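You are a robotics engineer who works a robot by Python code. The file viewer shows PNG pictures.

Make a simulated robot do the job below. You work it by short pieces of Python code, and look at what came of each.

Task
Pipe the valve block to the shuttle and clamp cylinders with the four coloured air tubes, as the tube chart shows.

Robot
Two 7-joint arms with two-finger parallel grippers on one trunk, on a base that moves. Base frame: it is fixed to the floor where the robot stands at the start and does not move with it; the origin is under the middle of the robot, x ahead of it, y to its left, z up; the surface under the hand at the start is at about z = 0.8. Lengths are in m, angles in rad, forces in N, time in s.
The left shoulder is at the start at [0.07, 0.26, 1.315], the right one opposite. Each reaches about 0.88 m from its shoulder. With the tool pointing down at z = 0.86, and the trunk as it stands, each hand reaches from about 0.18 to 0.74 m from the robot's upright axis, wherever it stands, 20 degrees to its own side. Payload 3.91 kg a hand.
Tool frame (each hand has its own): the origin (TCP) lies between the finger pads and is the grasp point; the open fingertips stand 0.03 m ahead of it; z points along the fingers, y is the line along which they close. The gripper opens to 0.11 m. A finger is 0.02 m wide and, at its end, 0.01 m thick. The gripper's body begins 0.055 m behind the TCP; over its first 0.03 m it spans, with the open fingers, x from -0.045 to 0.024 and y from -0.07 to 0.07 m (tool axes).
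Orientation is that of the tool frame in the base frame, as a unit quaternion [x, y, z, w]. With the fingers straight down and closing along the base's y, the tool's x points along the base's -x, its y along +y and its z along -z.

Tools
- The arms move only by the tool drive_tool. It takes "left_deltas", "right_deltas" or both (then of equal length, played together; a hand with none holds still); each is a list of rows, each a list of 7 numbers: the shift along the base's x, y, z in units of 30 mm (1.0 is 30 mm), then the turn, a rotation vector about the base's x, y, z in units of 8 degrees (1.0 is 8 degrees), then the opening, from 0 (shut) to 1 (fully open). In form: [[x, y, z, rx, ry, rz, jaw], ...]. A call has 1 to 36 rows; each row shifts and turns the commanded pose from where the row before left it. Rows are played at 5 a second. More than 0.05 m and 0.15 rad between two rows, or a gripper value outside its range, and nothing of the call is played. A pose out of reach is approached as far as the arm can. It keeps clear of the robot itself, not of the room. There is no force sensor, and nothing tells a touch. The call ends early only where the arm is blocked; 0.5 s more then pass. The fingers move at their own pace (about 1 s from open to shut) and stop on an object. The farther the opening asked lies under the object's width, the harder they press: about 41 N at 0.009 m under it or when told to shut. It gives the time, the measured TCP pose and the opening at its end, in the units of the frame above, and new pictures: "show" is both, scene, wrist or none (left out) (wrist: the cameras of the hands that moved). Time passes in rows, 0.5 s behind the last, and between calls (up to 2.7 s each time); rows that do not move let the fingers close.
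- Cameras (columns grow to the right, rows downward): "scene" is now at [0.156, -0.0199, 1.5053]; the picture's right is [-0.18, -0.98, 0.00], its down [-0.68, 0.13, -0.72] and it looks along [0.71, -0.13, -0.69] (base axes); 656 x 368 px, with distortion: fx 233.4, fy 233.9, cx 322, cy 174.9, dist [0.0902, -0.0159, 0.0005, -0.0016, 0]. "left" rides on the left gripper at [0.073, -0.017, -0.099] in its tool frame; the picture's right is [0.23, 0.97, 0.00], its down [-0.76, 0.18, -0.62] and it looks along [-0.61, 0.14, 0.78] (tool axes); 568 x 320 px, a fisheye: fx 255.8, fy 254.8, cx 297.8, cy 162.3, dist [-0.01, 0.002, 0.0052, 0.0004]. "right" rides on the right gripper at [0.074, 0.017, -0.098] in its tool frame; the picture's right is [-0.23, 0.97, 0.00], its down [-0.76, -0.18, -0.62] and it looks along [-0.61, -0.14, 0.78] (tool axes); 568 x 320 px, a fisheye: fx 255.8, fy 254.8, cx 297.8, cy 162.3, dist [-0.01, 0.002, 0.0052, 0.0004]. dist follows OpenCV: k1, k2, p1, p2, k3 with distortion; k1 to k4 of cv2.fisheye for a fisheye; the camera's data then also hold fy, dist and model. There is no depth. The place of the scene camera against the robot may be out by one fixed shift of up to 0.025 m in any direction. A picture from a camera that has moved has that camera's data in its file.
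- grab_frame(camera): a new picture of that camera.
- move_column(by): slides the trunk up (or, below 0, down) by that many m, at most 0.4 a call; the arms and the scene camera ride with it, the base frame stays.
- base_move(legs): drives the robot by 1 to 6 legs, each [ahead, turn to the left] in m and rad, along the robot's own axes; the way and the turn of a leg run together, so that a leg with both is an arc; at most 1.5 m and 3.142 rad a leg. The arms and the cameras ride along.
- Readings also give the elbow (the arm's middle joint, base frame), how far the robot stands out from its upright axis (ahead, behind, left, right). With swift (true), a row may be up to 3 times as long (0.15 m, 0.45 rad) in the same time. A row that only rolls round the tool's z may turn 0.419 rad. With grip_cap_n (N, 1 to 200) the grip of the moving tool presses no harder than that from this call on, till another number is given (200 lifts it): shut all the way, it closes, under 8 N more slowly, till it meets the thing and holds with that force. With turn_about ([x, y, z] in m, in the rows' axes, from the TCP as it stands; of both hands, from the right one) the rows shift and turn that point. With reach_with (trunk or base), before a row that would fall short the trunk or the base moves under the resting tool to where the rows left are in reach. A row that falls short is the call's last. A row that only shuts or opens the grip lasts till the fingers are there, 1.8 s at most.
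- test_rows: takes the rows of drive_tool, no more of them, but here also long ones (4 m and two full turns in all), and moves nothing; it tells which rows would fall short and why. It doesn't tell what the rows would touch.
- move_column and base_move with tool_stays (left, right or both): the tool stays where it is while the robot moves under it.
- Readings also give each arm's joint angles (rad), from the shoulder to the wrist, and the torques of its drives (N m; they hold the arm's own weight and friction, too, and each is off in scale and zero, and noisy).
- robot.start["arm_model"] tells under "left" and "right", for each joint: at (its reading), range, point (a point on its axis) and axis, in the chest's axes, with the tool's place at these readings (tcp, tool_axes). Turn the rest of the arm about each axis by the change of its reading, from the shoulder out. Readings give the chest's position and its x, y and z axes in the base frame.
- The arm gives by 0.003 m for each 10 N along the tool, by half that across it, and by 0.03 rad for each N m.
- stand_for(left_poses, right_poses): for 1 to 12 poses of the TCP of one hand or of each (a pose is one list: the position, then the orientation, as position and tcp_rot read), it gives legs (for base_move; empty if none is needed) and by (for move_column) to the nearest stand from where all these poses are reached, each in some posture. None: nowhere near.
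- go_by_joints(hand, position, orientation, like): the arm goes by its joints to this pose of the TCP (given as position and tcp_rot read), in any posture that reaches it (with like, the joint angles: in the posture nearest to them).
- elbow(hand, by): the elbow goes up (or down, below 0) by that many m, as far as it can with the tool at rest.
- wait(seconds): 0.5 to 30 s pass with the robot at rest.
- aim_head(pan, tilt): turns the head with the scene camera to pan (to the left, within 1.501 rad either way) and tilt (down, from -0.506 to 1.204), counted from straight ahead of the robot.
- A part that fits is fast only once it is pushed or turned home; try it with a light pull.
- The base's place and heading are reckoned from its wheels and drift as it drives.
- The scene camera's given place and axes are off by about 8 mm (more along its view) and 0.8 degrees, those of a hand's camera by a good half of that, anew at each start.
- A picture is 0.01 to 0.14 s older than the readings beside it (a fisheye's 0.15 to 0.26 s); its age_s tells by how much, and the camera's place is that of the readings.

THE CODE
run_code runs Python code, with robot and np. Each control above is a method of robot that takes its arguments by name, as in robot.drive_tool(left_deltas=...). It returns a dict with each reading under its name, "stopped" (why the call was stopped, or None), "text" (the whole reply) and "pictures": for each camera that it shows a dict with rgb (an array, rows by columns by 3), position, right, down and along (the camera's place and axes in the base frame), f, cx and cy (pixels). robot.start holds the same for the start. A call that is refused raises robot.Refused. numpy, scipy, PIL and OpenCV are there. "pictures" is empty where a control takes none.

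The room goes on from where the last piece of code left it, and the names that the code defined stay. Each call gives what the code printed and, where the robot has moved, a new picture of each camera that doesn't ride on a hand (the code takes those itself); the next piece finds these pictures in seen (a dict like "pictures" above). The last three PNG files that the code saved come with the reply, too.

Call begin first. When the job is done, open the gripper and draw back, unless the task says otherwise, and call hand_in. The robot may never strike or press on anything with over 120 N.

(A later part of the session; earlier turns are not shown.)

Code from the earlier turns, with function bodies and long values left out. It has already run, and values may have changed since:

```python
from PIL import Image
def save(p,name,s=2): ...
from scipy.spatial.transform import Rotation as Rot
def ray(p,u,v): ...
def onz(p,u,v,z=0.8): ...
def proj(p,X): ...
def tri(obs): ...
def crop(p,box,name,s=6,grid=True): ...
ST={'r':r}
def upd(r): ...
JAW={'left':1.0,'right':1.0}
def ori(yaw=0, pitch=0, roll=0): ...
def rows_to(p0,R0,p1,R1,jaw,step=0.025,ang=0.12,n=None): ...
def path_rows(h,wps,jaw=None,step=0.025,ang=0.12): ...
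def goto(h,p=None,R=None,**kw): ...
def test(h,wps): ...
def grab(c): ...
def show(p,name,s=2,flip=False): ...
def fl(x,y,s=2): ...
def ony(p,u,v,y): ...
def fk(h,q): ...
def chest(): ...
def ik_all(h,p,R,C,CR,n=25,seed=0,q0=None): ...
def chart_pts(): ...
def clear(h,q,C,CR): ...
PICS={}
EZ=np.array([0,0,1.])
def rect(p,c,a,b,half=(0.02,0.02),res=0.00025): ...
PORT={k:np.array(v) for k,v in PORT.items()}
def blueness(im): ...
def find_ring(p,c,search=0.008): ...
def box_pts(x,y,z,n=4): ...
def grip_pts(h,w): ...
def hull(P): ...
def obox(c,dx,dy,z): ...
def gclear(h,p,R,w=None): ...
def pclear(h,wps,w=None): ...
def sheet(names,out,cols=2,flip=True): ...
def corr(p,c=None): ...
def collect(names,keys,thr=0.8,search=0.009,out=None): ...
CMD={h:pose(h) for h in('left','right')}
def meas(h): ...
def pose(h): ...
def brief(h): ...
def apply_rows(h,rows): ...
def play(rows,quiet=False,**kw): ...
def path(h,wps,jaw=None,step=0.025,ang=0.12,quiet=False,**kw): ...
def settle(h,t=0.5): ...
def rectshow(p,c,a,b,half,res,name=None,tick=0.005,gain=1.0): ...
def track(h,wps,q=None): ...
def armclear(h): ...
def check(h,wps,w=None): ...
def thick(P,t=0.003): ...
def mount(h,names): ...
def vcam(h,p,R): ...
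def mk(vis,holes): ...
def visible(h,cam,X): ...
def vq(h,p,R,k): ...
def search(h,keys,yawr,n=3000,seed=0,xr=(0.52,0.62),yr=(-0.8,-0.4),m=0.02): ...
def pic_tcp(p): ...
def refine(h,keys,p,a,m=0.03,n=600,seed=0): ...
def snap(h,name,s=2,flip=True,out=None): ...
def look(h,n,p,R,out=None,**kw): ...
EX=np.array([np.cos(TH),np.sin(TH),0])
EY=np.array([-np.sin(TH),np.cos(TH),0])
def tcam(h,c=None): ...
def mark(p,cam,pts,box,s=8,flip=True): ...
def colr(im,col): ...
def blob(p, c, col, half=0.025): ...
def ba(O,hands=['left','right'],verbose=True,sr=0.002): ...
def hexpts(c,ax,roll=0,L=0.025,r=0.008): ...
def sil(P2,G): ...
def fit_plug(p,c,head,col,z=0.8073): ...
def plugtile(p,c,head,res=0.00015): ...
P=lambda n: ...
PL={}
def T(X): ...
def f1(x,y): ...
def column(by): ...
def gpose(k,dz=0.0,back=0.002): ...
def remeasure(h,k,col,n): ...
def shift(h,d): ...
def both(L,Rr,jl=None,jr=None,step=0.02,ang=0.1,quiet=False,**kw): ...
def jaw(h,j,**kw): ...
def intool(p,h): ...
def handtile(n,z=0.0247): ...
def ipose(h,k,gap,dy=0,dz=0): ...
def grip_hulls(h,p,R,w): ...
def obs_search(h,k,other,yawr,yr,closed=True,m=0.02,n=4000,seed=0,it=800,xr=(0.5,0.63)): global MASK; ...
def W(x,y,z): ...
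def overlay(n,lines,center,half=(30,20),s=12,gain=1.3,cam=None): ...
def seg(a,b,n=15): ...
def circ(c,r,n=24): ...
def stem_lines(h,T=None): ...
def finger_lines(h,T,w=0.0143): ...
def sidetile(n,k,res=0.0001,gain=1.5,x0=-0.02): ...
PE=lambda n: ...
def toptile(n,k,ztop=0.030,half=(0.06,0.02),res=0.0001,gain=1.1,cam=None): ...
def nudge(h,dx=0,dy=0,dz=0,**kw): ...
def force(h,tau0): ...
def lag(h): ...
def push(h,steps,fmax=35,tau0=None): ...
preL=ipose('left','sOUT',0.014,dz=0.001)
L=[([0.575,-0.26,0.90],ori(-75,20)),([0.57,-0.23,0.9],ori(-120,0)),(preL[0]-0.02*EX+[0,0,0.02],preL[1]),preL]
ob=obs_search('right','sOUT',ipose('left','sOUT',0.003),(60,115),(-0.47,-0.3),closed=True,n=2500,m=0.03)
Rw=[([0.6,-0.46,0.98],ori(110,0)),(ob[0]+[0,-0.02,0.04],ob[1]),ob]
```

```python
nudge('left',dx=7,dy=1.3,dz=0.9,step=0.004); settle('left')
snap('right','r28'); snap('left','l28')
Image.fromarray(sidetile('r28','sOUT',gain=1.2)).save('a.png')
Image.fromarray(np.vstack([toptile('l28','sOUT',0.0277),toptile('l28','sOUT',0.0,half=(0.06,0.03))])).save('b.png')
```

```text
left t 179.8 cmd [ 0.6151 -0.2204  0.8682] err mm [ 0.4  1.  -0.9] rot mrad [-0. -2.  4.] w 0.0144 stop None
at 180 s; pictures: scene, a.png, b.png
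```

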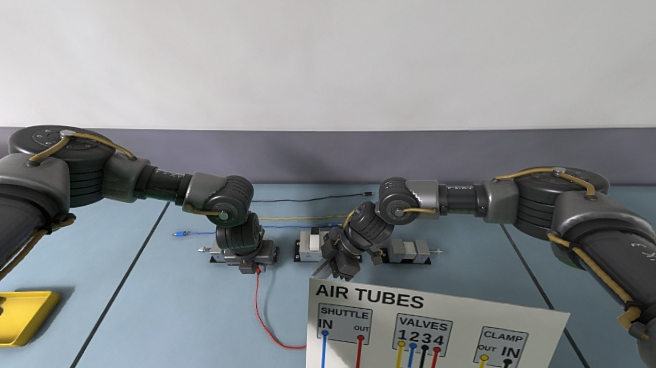

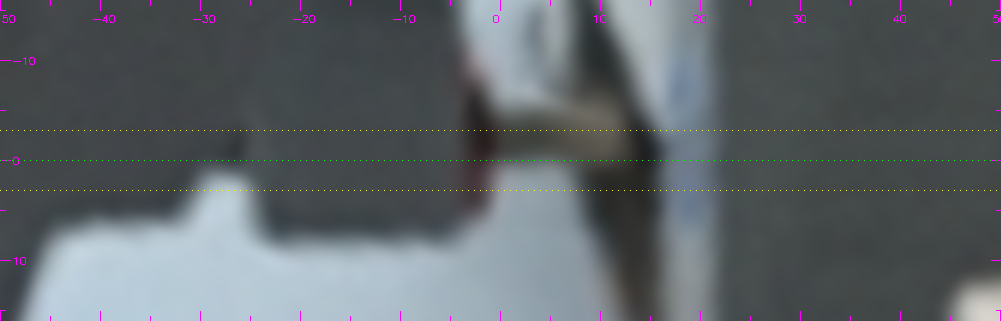

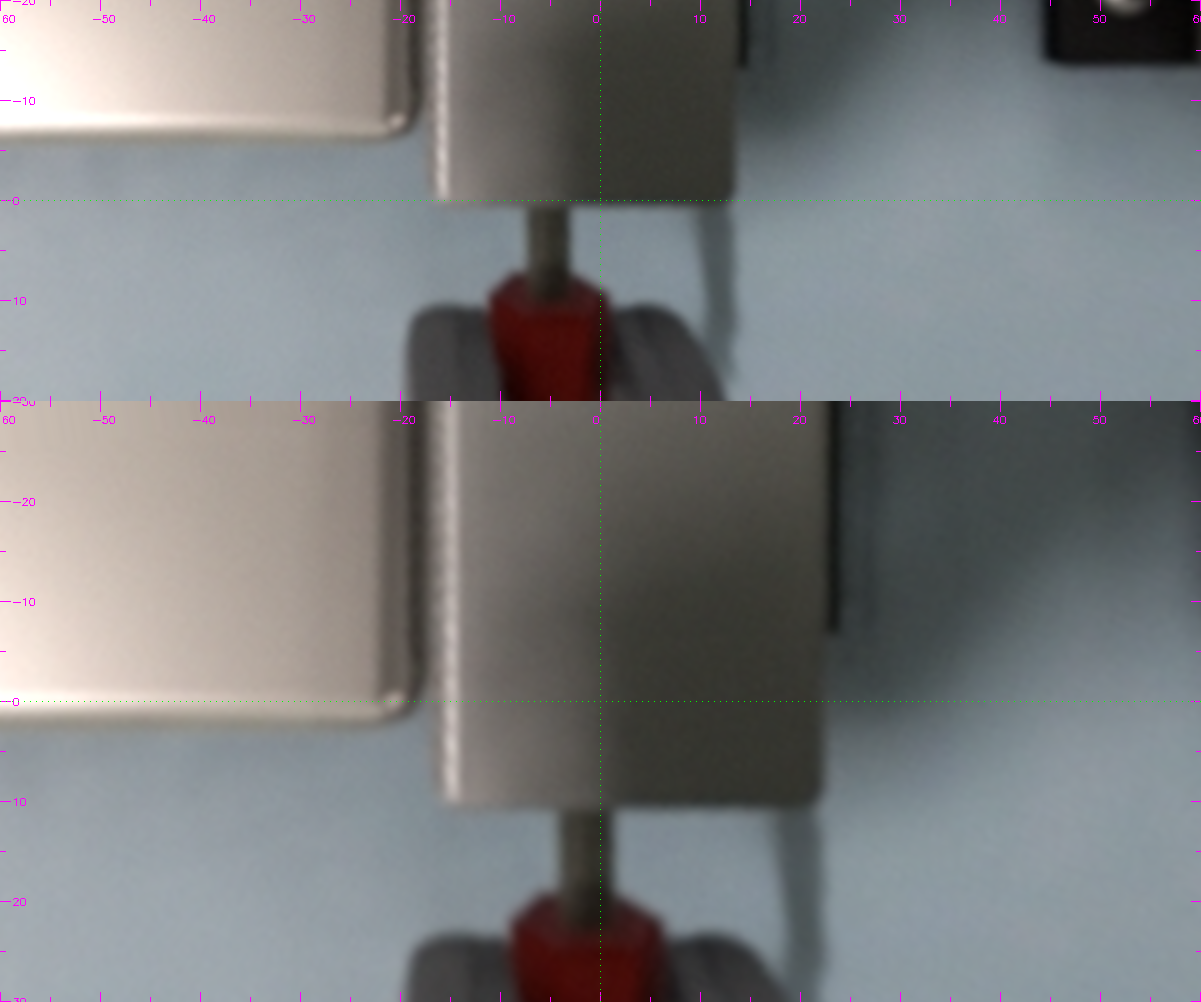

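```python
nudge('left',dx=2,dz=-0.5,step=0.004)
tau0=push('left',[3,3,3,3,3,3,3,3,3,3],fmax=23)
snap('right','r29'); snap('left','l29')
Image.fromarray(sidetile('r29','sOUT',gain=1.2)).save('a.png'); Image.fromarray(np.hstack([handtile('l28'),handtile('l29')])).save('b.png')
```

```text
left t 180.7 cmd [ 0.6171 -0.2205  0.8677] err mm [ 1.9  0.5 -1. ] rot mrad [-0. -2.  6.] w 0.0144 stop None
tip x -2.3 lag [ 1.5  1.4 -0. ] F [ 0.1 -0.1 -2.9] rot [-0. -4.  4.] w 0.0144
tip x 0.7 lag [-0.1  0.9 -0.5] F [ 1.2  0.3 -1.6] rot [-0. -2.  4.] w 0.0144
tip x 3.7 lag [-0.8  0.   0.2] F [ 2.8  0.4 -0.5] rot [-0. -2.  4.] w 0.0144
tip x 6.7 lag [-0.5  0.2 -0.2] F [ 4.2  0.  -0.6] rot [2. 2. 6.] w 0.0144
tip x 9.7 lag [-1.2  0.8 -0.6] F [ 6.3  2.3 -0.8] rot [0. 4. 4.] w 0.0144
tip x 12.7 lag [-3.   0.5 -1.2] F [9.9 1.1 0.3] rot [ 2.  8. -0.] w 0.0144
tip x 15.7 lag [-6.3  0.3 -0.8] F [13.7  2.1 -0.3] rot [ 1. 14. -0.] w 0.0144
tip x 18.7 lag [-5.1  0.2 -0.2] F [11.8 -0.1 -1.5] rot [ 2. 12.  2.] w 0.0144
tip x 21.7 lag [-8.   0.2 -0.1] F [16.4  0.1 -1.7] rot [ 3. 14. -0.] w 0.0144
tip x 24.7 lag [-10.9   0.2  -0. ] F [23.8 -0.2 -2.9] rot [ 5. 20. -2.] w 0.0144
ring offset [-0.6 -1.3 -3.7] 0.07
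at 187 s; pictures: scene, a.png, b.png
```

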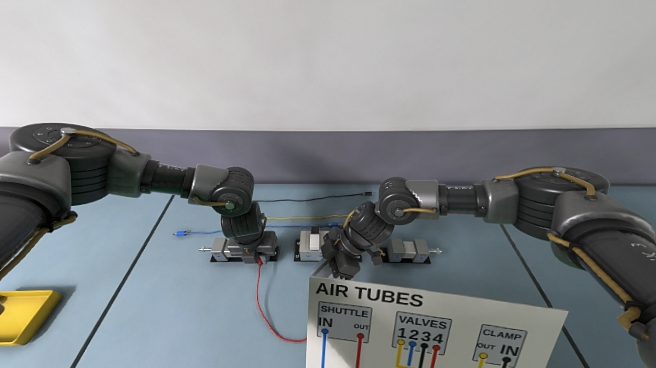

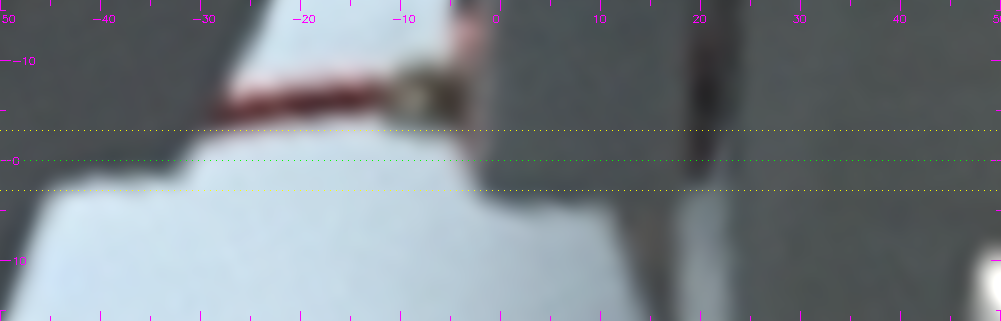

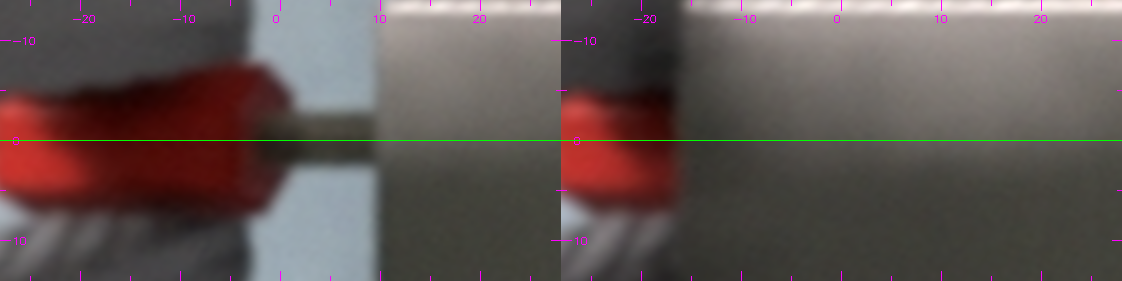

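```python
push('left',[-6,-5,-3,-2,-2],fmax=30,tau0=tau0)
def release(h,dx=7,j=0.27):
    nudge(h,dx=dx,step=0.003,quiet=True); jaw(h,j,quiet=True); p=CMD[h][0]; path(h,[(p+[-0.002,0,0.03],None),(p+[0.0,0,0.11],None)],step=0.012)
release('left')
snap('right','r30',out='c.png')
sc=grab('scene'); PL['yelL']=(onz(sc,238.5,216.5,0.8073),88); print(PL['yelL'],onz(sc,384,218,0.8073),PL['yelR'])
Rw=[(ob[0]+[0.02,-0.02,0.07],ori(90,20,5)),([0.66,-0.5,1.0],ori(85)),([0.77,-0.61,0.95],ori(81)),gpose('yelR',0.03)]
L=[([0.7,-0.15,0.98],ori(-130)),([0.79,-0.12,0.95],ori(-92)),gpose('yelL',0.035)]
print(check('right',Rw,0.04),check('left',L,0.04))
```

```text
tip x 18.7 lag [-5.   0.2 -0.2] F [15.5 -1.  -3.6] rot [ 3. 14.  2.] w 0.0144
tip x 13.7 lag [-0.3  0.2 -0.4] F [ 2.9 -0.  -0.8] rot [2. 6. 2.] w 0.0144
tip x 10.7 lag [ 2.5  0.1 -0.5] F [-2.8  0.6 -0.6] rot [ 2. -4.  6.] w 0.0144
tip x 8.7 lag [ 4.4  0.  -0.6] F [-6.8  0.2  0.2] rot [ 2. -8.  4.] w 0.0144
tip x 6.7 lag [ 7.3  0.5 -0.9] F [-10.1  -1.9  -1.5] rot [ -0. -12.   8.] w 0.0144
left t 194.9 cmd [ 0.6361 -0.2219  0.9777] err mm [-0.3  0.6 -1.5] rot mrad [2. 2. 2.] w 0.0294 stop None
(array([ 0.797 , -0.1229,  0.8073]), 88) [ 0.7516 -0.6189  0.8073] (array([ 0.7752, -0.619 ,  0.8073]), np.float64(-98.8859024999544))
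right {'chart': 0.023, 'valve': 0.036, 'sol': 0.028, 'clamp': 0.047, 'table': 0.032, 'gusL': 0.031} (np.float64(0.058), np.float64(0.0), array([ 1.39,  0.25, -2.07,  1.06, -1.01,  0.1 ,  0.96]))
every row is in reach
left {'table': 0.037} (np.float64(0.158), np.float64(0.0), array([ 1.37,  0.46, -1.95,  1.18, -1.07,  0.  ,  0.8 ]))
every row is in reach
True True
at 195 s; pictures: scene, c.png
```

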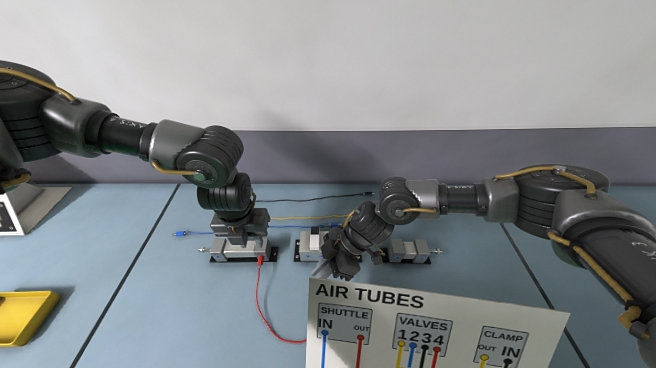

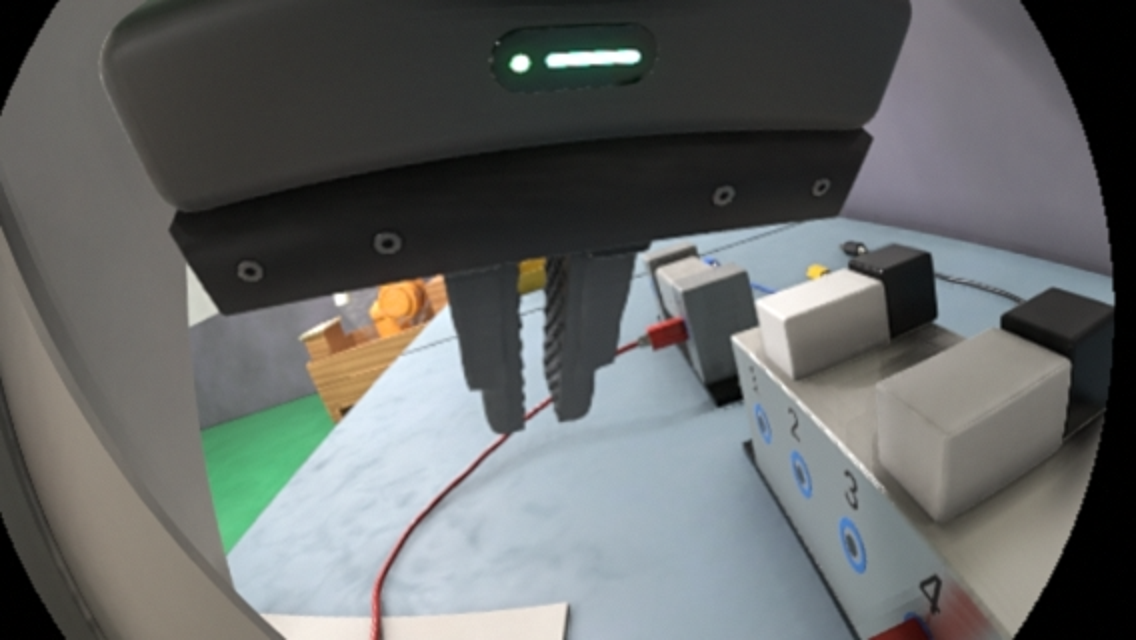

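```python
PL['yelL']=(np.array([0.82,-0.123,0.8073]),88)
L=[([0.7,-0.15,0.98],ori(-130)),([0.8,-0.12,0.95],ori(-92)),gpose('yelL',0.035)]
path('right',Rw[:2],step=0.018); 
both(L[1:] if False else [L[0],L[1],L[2]],[(None,None),Rw[2],Rw[3]],jl=0.33,jr=0.33); settle('left')
a=remeasure('left','yelL','yellow','l30'); b=remeasure('right','yelR','yellow','r31')
sheet(['l30','r31'],'a.png'); Image.fromarray(np.hstack([a[2],b[2]])).save('b.png'); print(ST['r']['chest position'])
```

```text
right t 198.0 cmd [ 0.66 -0.5   1.  ] err mm [ 1.2 -0.8 -0.1] rot mrad [-1. -1. -5.] w 0.0087 stop None
left t 203.2 cmd [ 0.8199 -0.125   0.867 ] err mm [ 2.   1.  -0.2] rot mrad [-4. -1.  1.] w 0.0363 stop None
right t 203.2 cmd [ 0.7755 -0.617   0.862 ] err mm [ 0.1 -1.9 -3.2] rot mrad [-1.  2.  2.] w 0.0369 stop None
yelL shift [-11.4   1.    0. ] head 88 87.5 dbg [ 2.  -0.4  0.2  2.1  1.4 -0.1 -4.2 -3.4  0.6 -2.9 -2.8  1. ]
yelR shift [-0.9  1.1  0. ] head -98.9 -99.0 dbg [-1.5  0.7 -1.  -0.2 -1.7 -3.2 -0.8  2.3 -1.4 -1.3  1.5  2.2]
[0.1979, -0.3634, 1.332]
at 204 s; pictures: scene, a.png, b.png
```

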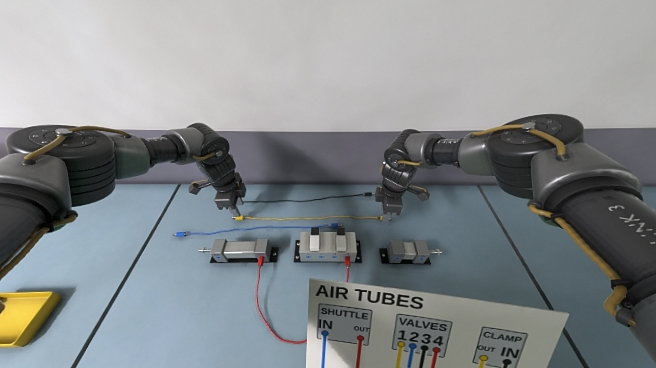

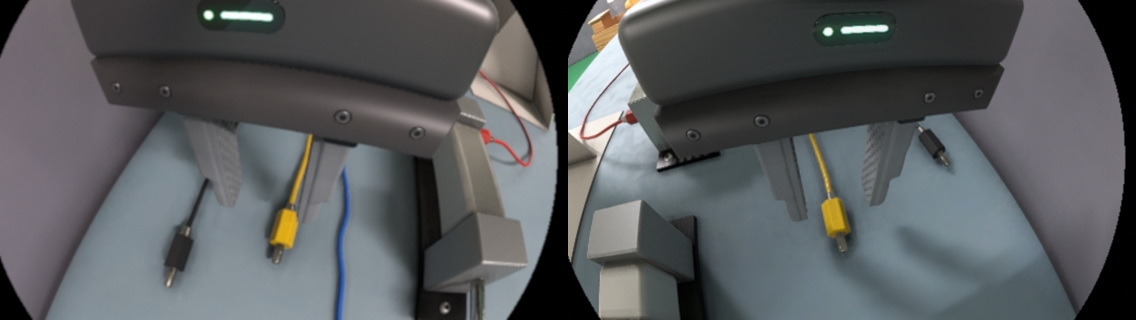

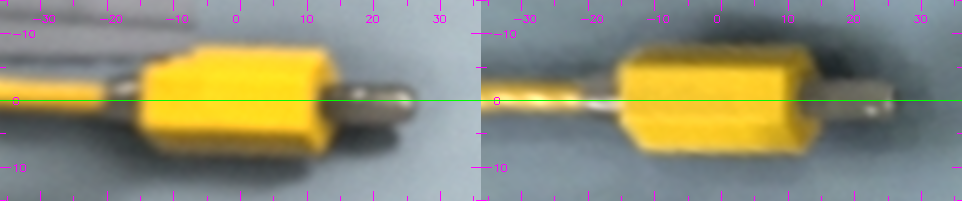

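```python
PL['yelL']=a[:2]; PL['yelR']=b[:2]
c,hd=fit_plug(P('l30'),onz(P('l30'),*f1(179,250),0.8073),85,'black'); PL['blackL']=(c,hd); print('blackL',c,hd)
goto('left',*gpose('yelL',0.025)); settle('left')
a=remeasure('left','yelL','yellow','l31'); PL['yelL']=a[:2]
def grip_both(kl,kr,nl,nr):
    both([gpose(kl)],[gpose(kr)],step=0.008); settle('left')
    snap('left',nl+'a'); snap('right',nr+'a'); print(PICS[nl+'a']['dbg'][:6],PICS[nr+'a']['dbg'][:6])
    jaw('left',0); jaw('right',0); settle('left'); snap('left',nl+'b'); snap('right',nr+'b')
grip_both('yelL','yelR','l32','r32')
Image.fromarray(np.vstack([np.hstack([handtile(n) for n in r]) for r in(('l32a','r32a'),('l32b','r32b'))])).save('b.png')
```

```text
blackL [ 0.8754 -0.0879  0.8073] 92.5424774453528
left t 204.4 cmd [ 0.8085 -0.124   0.857 ] err mm [ 2.5  0.6 -0.4] rot mrad [-0. -0.  1.] w 0.0363 stop None
yelL shift [ 0.1 -0.3  0. ] head 87.5 86.5 dbg [ 1.9  0.8  0.   2.6  0.7 -0.3 -2.7 -0.8  2.2 -0.  -0.   0.9]
left t 206.2 cmd [ 0.8086 -0.1243  0.832 ] err mm [ 1.4  0.2 -0.9] rot mrad [-1.  1. -1.] w 0.0363 stop None
right t 206.2 cmd [ 0.7746 -0.6158  0.832 ] err mm [ 0.2 -0.1 -1.9] rot mrad [-1.  2.  4.] w 0.0369 stop None
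[ 1.0573 -1.8016 -1.6227  1.3825  0.0424 -1.2   ] [ 0.3871  1.8244 -1.7857  0.1885 -0.3534 -2.    ]
left t 207.5 cmd [ 0.8086 -0.1243  0.832 ] err mm [ 1.5  0.  -1.3] rot mrad [-1.  1. -1.] w 0.0144 stop None
right t 208.3 cmd [ 0.7746 -0.6158  0.832 ] err mm [ 0.4 -0.6 -2. ] rot mrad [-2. -1. -6.] w 0.0148 stop None
at 209 s; pictures: scene, b.png
```

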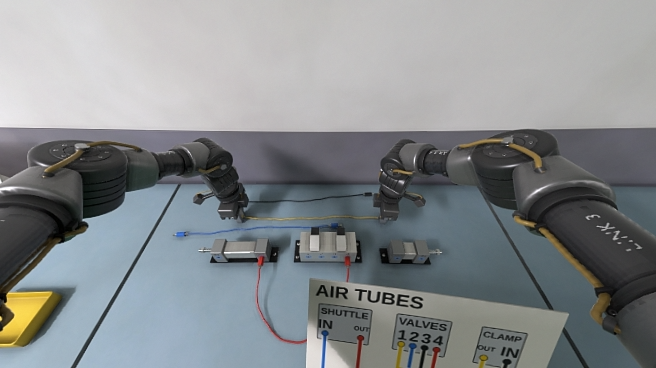

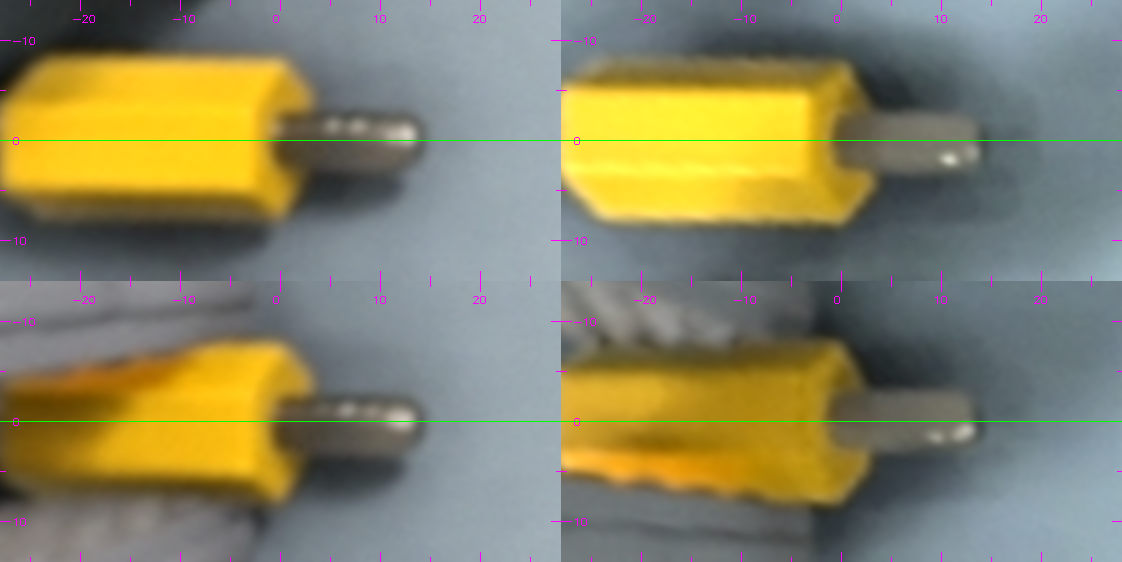

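```python
L=[([0.806,-0.131,0.86],None),([0.78,-0.17,1.01],ori(-95)),([0.68,-0.2,1.01],ori(-100)),([0.595,-0.235,1.01],ori(-105))]
Rr=[([0.773,-0.609,0.86],None),([0.75,-0.615,1.01],ori(85)),([0.66,-0.635,1.01],ori(90)),([0.585,-0.65,1.01],ori(95))]
if check('left',L)&check('right',Rr):
    both(L,Rr,step=0.015); print(armclear('left'),armclear('right'))
    snap('left','l33'); snap('right','r33'); sheet(['l33','r33'],'a.png')
    Image.fromarray(np.hstack([handtile('l33'),handtile('r33')])).save('b.png')
TIP={'left':np.array([0.0293,0.0003,0.0255]),'right':np.array([0.0294,0,0.025])}
ob=obs_search('right','v1',ipose('left','v1',0.003),(60,115),(-0.6,-0.45),closed=True,n=2500,m=0.03)
print(gclear('right',*ob,0.0145))
```

```text
left {'shuttle': 0.035, 'table': 0.002} (np.float64(0.111), np.float64(0.0), array([ 1.57,  0.41, -1.82,  2.23, -1.37, -0.15,  1.63]))
every row is in reach
right {'chart': 0.041, 'clamp': 0.029, 'table': 0.002} (np.float64(0.082), np.float64(0.0), array([ 1.7 ,  0.67, -2.02,  2.21, -1.21, -0.13,  1.33]))
every row is in reach
left t 214.7 cmd [ 0.595 -0.235  1.01 ] err mm [-0.5  0.2 -2. ] rot mrad [2. 4. 2.] w 0.0144 stop None
right t 214.7 cmd [ 0.585 -0.65   1.01 ] err mm [ 1.7  1.2 -1.8] rot mrad [-1.  1. -7.] w 0.0148 stop None
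0.111 0.082
3.47 [ 0.561 -0.486  0.883] [100.  40.  -3.] cam [ 0.5594 -0.6151  0.9167]
{'chart': 0.042, 'shuttle': 0.219, 'valve': 0.04, 'sol': 0.046, 'clamp': 0.034, 'table': 0.052, 'wall': 0.287, 'gusL': 0.03, 'gusR': 0.088}
at 215 s; pictures: scene, a.png, b.png
```

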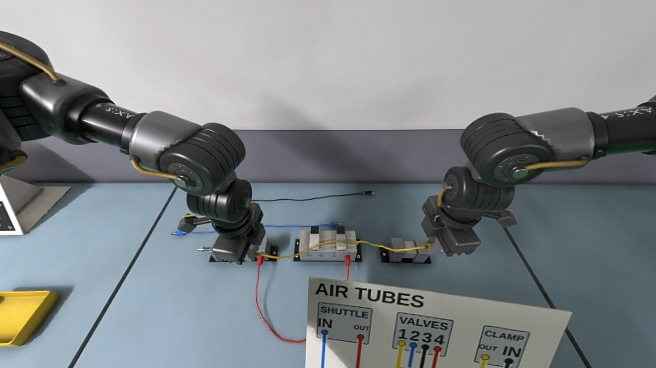

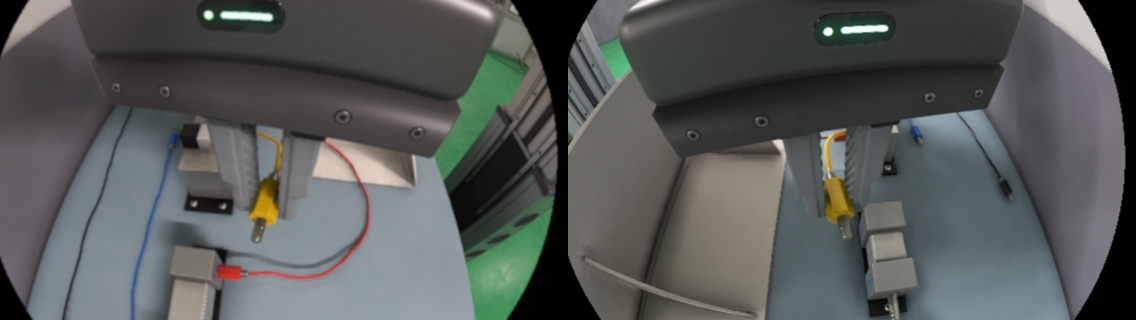

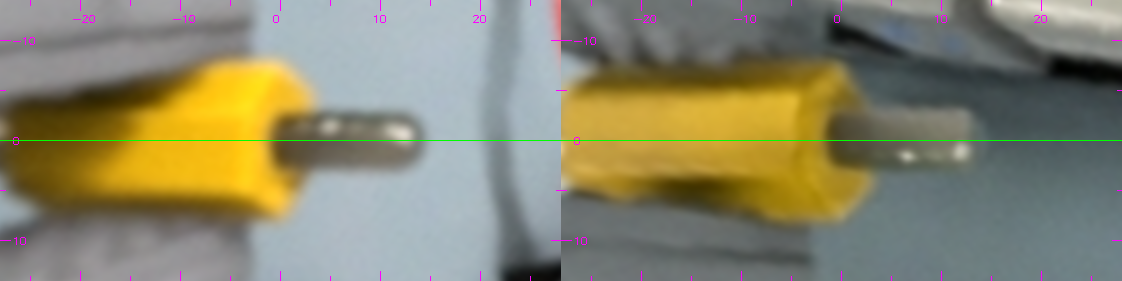

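```python
L=[([0.595,-0.215,1.06],ori(-105))]; Rr=[([0.58,-0.655,1.06],ori(95))]
if check('left',L)&check('right',Rr):
    both(L,Rr,step=0.012); settle('left',1)
    sc=grab('scene'); crop(sc,(220,190,460,310),'a.png',5,False)
```

```text
left {} (np.float64(0.113), np.float64(0.0), array([ 1.81,  0.45, -1.91,  2.33, -1.25,  0.  ,  1.66]))
every row is in reach
right {'chart': 0.04} (np.float64(0.082), np.float64(0.0), array([ 1.85,  0.7 , -1.98,  2.3 , -1.26,  0.01,  1.39]))
every row is in reach
left t 216.2 cmd [ 0.595 -0.215  1.06 ] err mm [ 0.8 -0.1 -1.3] rot mrad [2. 4. 2.] w 0.0144 stop None
right t 216.2 cmd [ 0.58  -0.655  1.06 ] err mm [-1.2  1.1 -1. ] rot mrad [-1.  1. -7.] w 0.0148 stop None
at 217 s; pictures: scene, a.png
```

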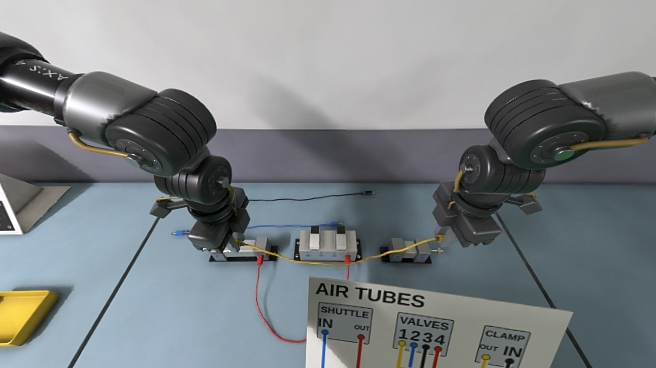

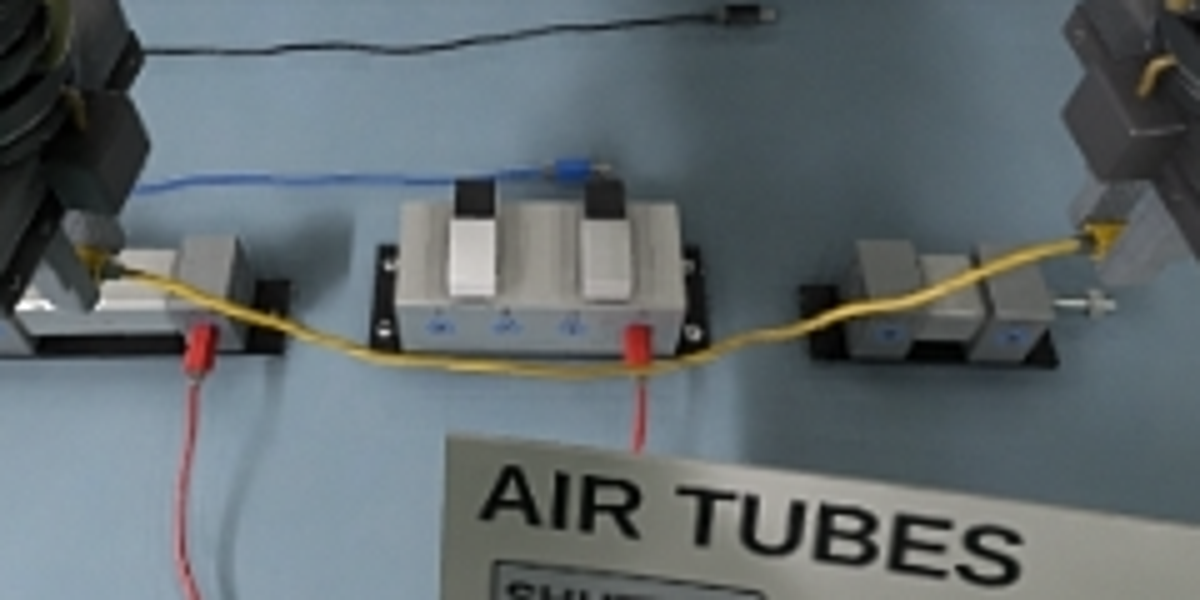

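```python
TIP={'left':np.array([0.0293,0.0003,0.8414-0.8657+0.0486]),'right':np.array([0.0294,0,0.0237])}
TIP['left'][2]=0.0243
pl=ipose('left','v1',0.016,dz=0.001); pr=ipose('right','cOUT',0.016,dz=0.001); print(pl[0],pr[0])
L=[([0.59,-0.27,1.04],ori(-140)),(np.r_[pl[0][:2],1.0],pl[1]),(pl[0]+[0,0,0.05],pl[1]),pl]
Rr=[([0.58,-0.64,1.04],ori(135)),(np.r_[pr[0][:2],1.0],pr[1]),(pr[0]+[0,0,0.05],pr[1]),pr]
if check('left',L,0.0145)&check('right',Rr,0.0145):
    both(L[:3],Rr[:3],step=0.012); settle('left'); print(armclear('left'),armclear('right'))
    snap('left','l34'); snap('right','r34'); sheet(['l34','r34'],'a.png'); print(PICS['l34']['dbg'][:6],PICS['r34']['dbg'][:6])
```

```text
[ 0.5953 -0.3554  0.8667] [ 0.5773 -0.6112  0.8658]
left {'chart': 0.031, 'valve': 0.035, 'sol': 0.028, 'table': 0.037} (np.float64(0.037), np.float64(0.0), array([ 1.45, -0.01, -2.16,  1.75, -1.01, -0.22,  0.18]))
every row is in reach
right {'chart': 0.047, 'clamp': 0.035, 'table': 0.036} (np.float64(0.058), np.float64(0.0), array([ 1.4 ,  0.51, -2.11,  1.97, -1.03, -0.37, -0.18]))
every row is in reach
left t 222.4 cmd [ 0.5953 -0.3554  0.9167] err mm [ 1.  -0.1 -3.4] rot mrad [ 2. -0. 10.] w 0.0144 stop None
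right t 222.4 cmd [ 0.5773 -0.6112  0.9158] err mm [ 0.5 -0.  -2.2] rot mrad [ 2. -0. -4.] w 0.0148 stop None
0.047 0.065
[ 0.7177 -0.7824 -2.4372  0.75    0.0155 -3.4456] [ 0.0337  1.2428 -3.3527  0.2558 -0.2269 -2.0174]
at 223 s; pictures: scene, a.png
```

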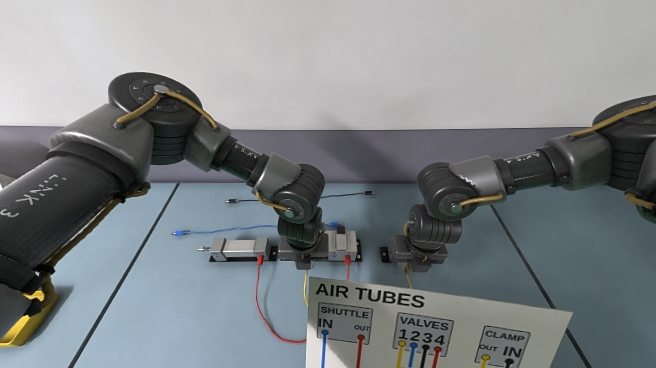

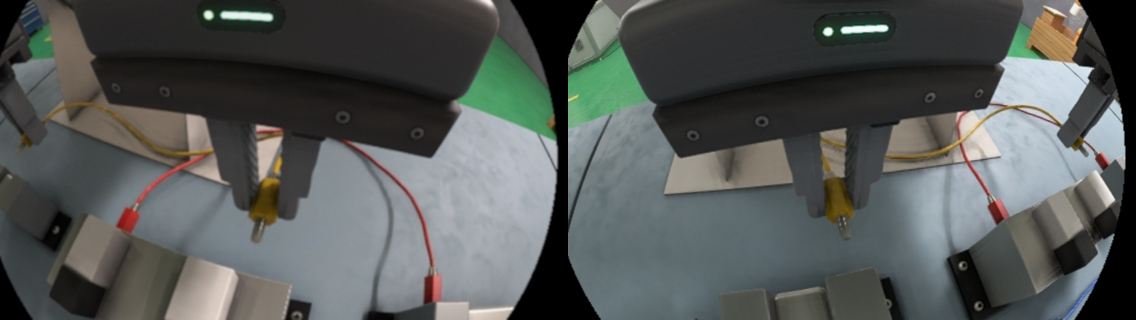

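```python
both([(pl[0]+[0,0,0.0015],None)],[(pr[0]+[0,0,0.0015],None)],step=0.008); settle('left')
def sample(hs,n=3,name='t'):
    E={h:[] for h in hs}
    for i in range(n):
        d=(-1)**(i+1)*0.002*EX if i<n-(n%2) else 0*EX
        play({h:rows_to(*CMD[h],CMD[h][0]+d,CMD[h][1],JAW[h]) for h in hs},quiet=True); settle(hs[0])
        for h in hs: E[h].append(snap(h,name+h[0])['dbg'][:6])
    for h in hs:
        e=np.array(E[h]); m=(e[:,:3].mean(0)+e[:,3:].mean(0))/2; print(h,'z pic',np.round(e[:,2],1),'z read',np.round(e[:,5],1),'mean err',np.round(m,1),'true z',round(CMD[h][0][2]+m[2]/1000,4))
sample(['left','right'],4,'y1')
Image.fromarray(np.vstack([toptile('y1l','v1',0.030,half=(0.14,0.015),res=0.0002),toptile('y1l','v1',0.0,half=(0.14,0.03),res=0.0002)])).save('a.png')
Image.fromarray(np.vstack([toptile('y1r','cOUT',0.0277,half=(0.09,0.015),res=0.000125),toptile('y1r','cOUT',0.0,half=(0.09,0.03),res=0.000125)])).save('b.png')
sheet(['y1l','y1r'],'c.png')
```

```text
left t 224.8 cmd [ 0.5953 -0.3554  0.8682] err mm [ 1.  -0.8 -2.8] rot mrad [ 4. -0. 10.] w 0.0144 stop None
right t 224.8 cmd [ 0.5773 -0.6112  0.8673] err mm [ 0.6  0.7 -2.9] rot mrad [ 2. -0. -4.] w 0.0148 stop None
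left z pic [-1.1 -1.1 -0.1 -1.2] z read [-1.3 -1.6 -1.4 -1.3] mean err [ 1.1 -1.3 -1.2] true z 0.8671
right z pic [-0.8  0.1 -1.  -2.7] z read [-0.4 -0.9 -2.  -0.7] mean err [ 1.   0.4 -1.1] true z 0.8663
at 230 s; pictures: scene, a.png, b.png, c.png
```

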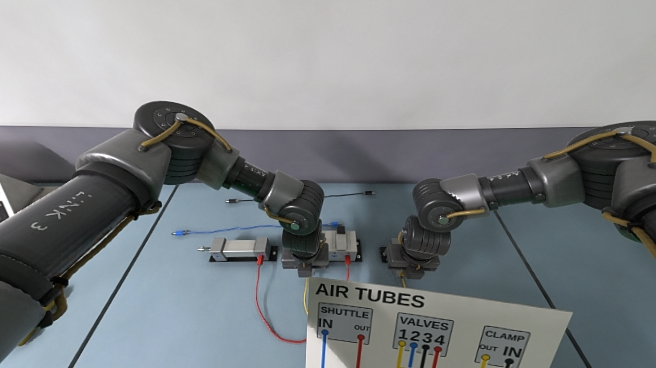

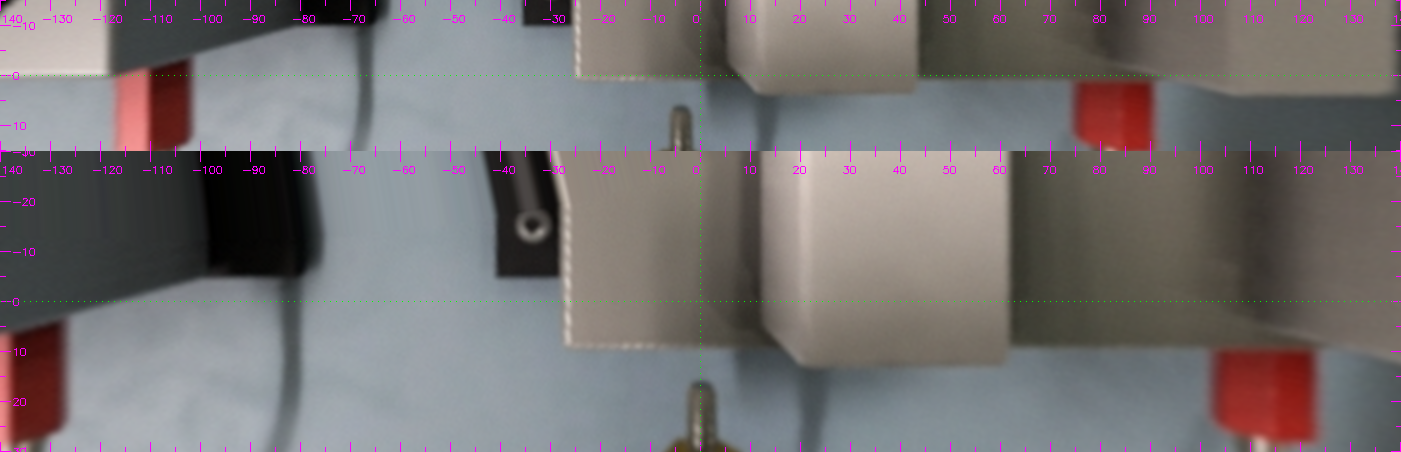

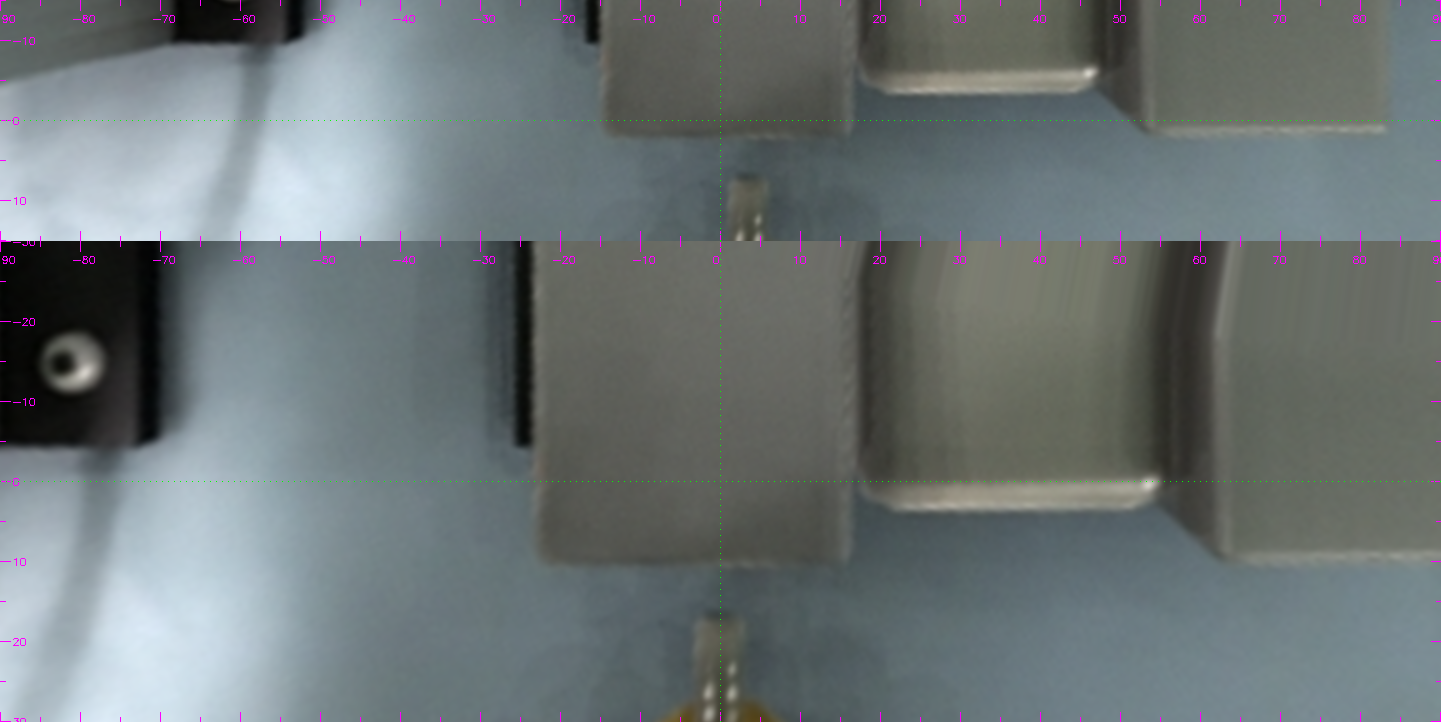

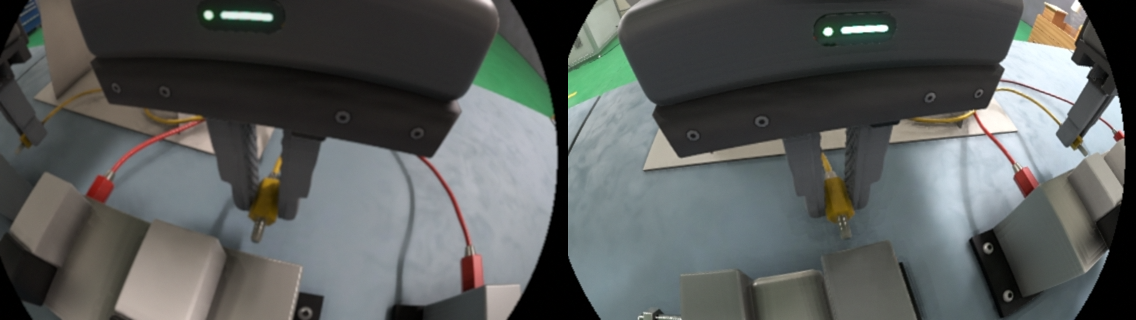

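```python
def sidetile(n,k,res=0.0001,gain=1.5,x0=-0.03,ring=False,half=(0.04,0.014)):
    cam=corr(PICS[n]); d=np.zeros(3)
    if ring:
        uv,s,_=find_ring(cam,PORT[k],0.005)
        if uv is not None and s>0.35:
            o,r=ray(cam,*uv); Xp=o+r*((PORT[k]-o)@EX)/(r@EX); d=Xp-PORT[k]; d=d-(d@r)*r; print('ring offset',np.round(d*1000,1),round(s,2))
    im=rectshow(cam,PORT[k]+d+x0*EX,EX,-EZ,half,res,gain=gain); m=im.shape[0]//2
    for dy,c in((0,(0,255,0)),(int(.003/res),(255,255,0)),(-int(.003/res),(255,255,0))): im[m+dy,::6]=c
    return im
def nudge2(l,r,**kw):
    f=lambda h,d:[(CMD[h][0]+(d[0]*EX+d[1]*EY+d[2]*EZ)/1000,None)]
    return both(f('left',l),f('right',r),step=0.004,**kw)
nudge2((2,0.3,-1.0),(2,-0.8,-1.0)); settle('left'); snap('left','y2l'); snap('right','y2r'); print(PICS['y2l']['dbg'][:6],PICS['y2r']['dbg'][:6])
Image.fromarray(np.vstack([np.hstack([sidetile('y2r',k,res=0.00015),sidetile('y2l',k2,res=0.00015)]) for k,k2 in(('v4','v4'),('v1','cOUT'),('sOUT','sOUT'))])).save('a.png')
```

```text
left t 230.5 cmd [ 0.5974 -0.3553  0.8672] err mm [ 1.5 -0.2 -1.8] rot mrad [ 4. -0. 10.] w 0.0144 stop None
right t 230.5 cmd [ 0.5793 -0.6121  0.8663] err mm [ 2.2  0.8 -2. ] rot mrad [ 2. -0. -4.] w 0.0148 stop None
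[-0.3188 -0.8642 -0.4939  1.3336 -0.24   -1.8456] [ 0.7492  1.0591 -0.6238  2.1184  0.7147 -1.9174]
at 231 s; pictures: scene, a.png
```

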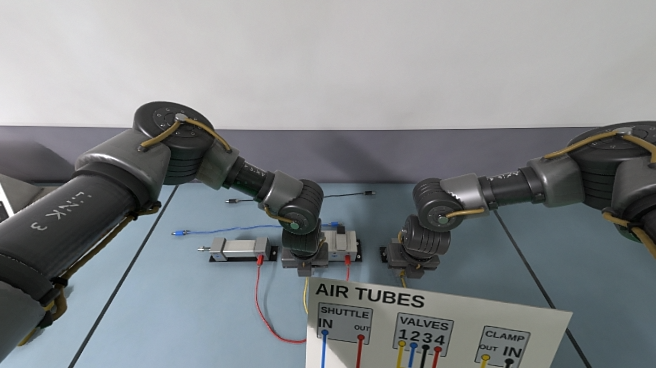

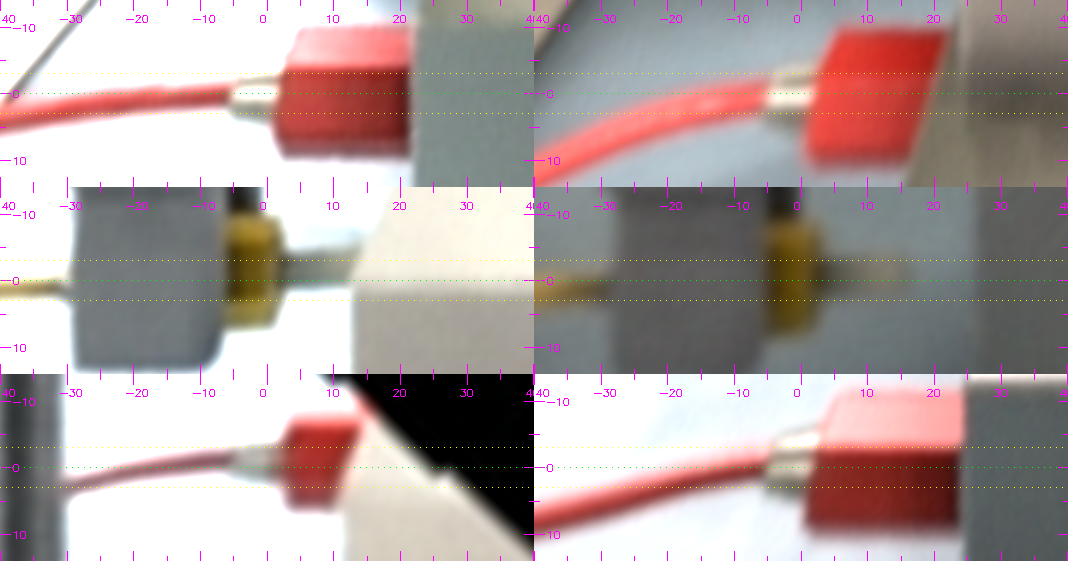

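```python
def tilt_pose(h,deg,d=(0,0,0)):
    p,R=CMD[h]; tip=p+R.apply(TIP[h])+(d[0]*EX+d[1]*EY+d[2]*EZ)/1000; R2=Rot.from_rotvec(EY*np.radians(deg))*R
    return tip-R2.apply(TIP[h]),R2
tl=tilt_pose('left',3.5,(-3,0,-1.5)); tr=tilt_pose('right',3.5,(-3,0,-1.5)); print(tl[1].apply([1,0,0]),gclear('left',*tl,0.0145))
both([tl],[tr],step=0.002,ang=0.02); settle('left'); snap('left','y3l'); snap('right','y3r'); print(PICS['y3l']['dbg'],PICS['y3r']['dbg'])
def cross(nl,nr,rows,gl=1.1,gr=1.6):
    Image.fromarray(np.vstack([np.hstack([sidetile(nr,k,res=0.000125,gain=gl),sidetile(nl,k2,res=0.000125,gain=gr)]) for k,k2 in rows])).save('a.png')
cross('y3l','y3r',(('v4','v4'),('v1','cOUT'),('sOUT','sOUT')))
Image.fromarray(np.vstack([np.hstack([toptile('y3l','v1',z,half=(0.035,0.022)),toptile('y3r','cOUT',z2,half=(0.035,0.022))]) for z,z2 in((0.03,0.0277),(0,0))])).save('b.png')
```

```text
[ 0.9956 -0.0717 -0.061 ] {'chart': 0.044, 'shuttle': 0.055, 'valve': 0.033, 'sol': 0.027, 'clamp': 0.169, 'table': 0.037, 'wall': 0.238, 'gusL': 0.058, 'gusR': 0.286}
left t 232.1 cmd [ 0.5959 -0.3552  0.8675] err mm [ 0.6  0.9 -0.4] rot mrad [ 6. -1.  2.] w 0.0144 stop None
right t 232.1 cmd [ 0.5778 -0.612   0.8666] err mm [ 1.3 -0.6 -1.3] rot mrad [-1. -5. -4.] w 0.0148 stop None
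[ 1.2683 -1.001  -0.5255  0.5917  0.655  -0.389   2.2749 -0.6506  3.5548
  5.8169 -1.2538  1.6878] [ 0.9282  0.1606 -0.65    1.1129 -0.4929 -1.268   2.6856 -4.4041 -5.2451
 -0.5028 -5.0267 -4.1262]
at 233 s; pictures: scene, a.png, b.png
```

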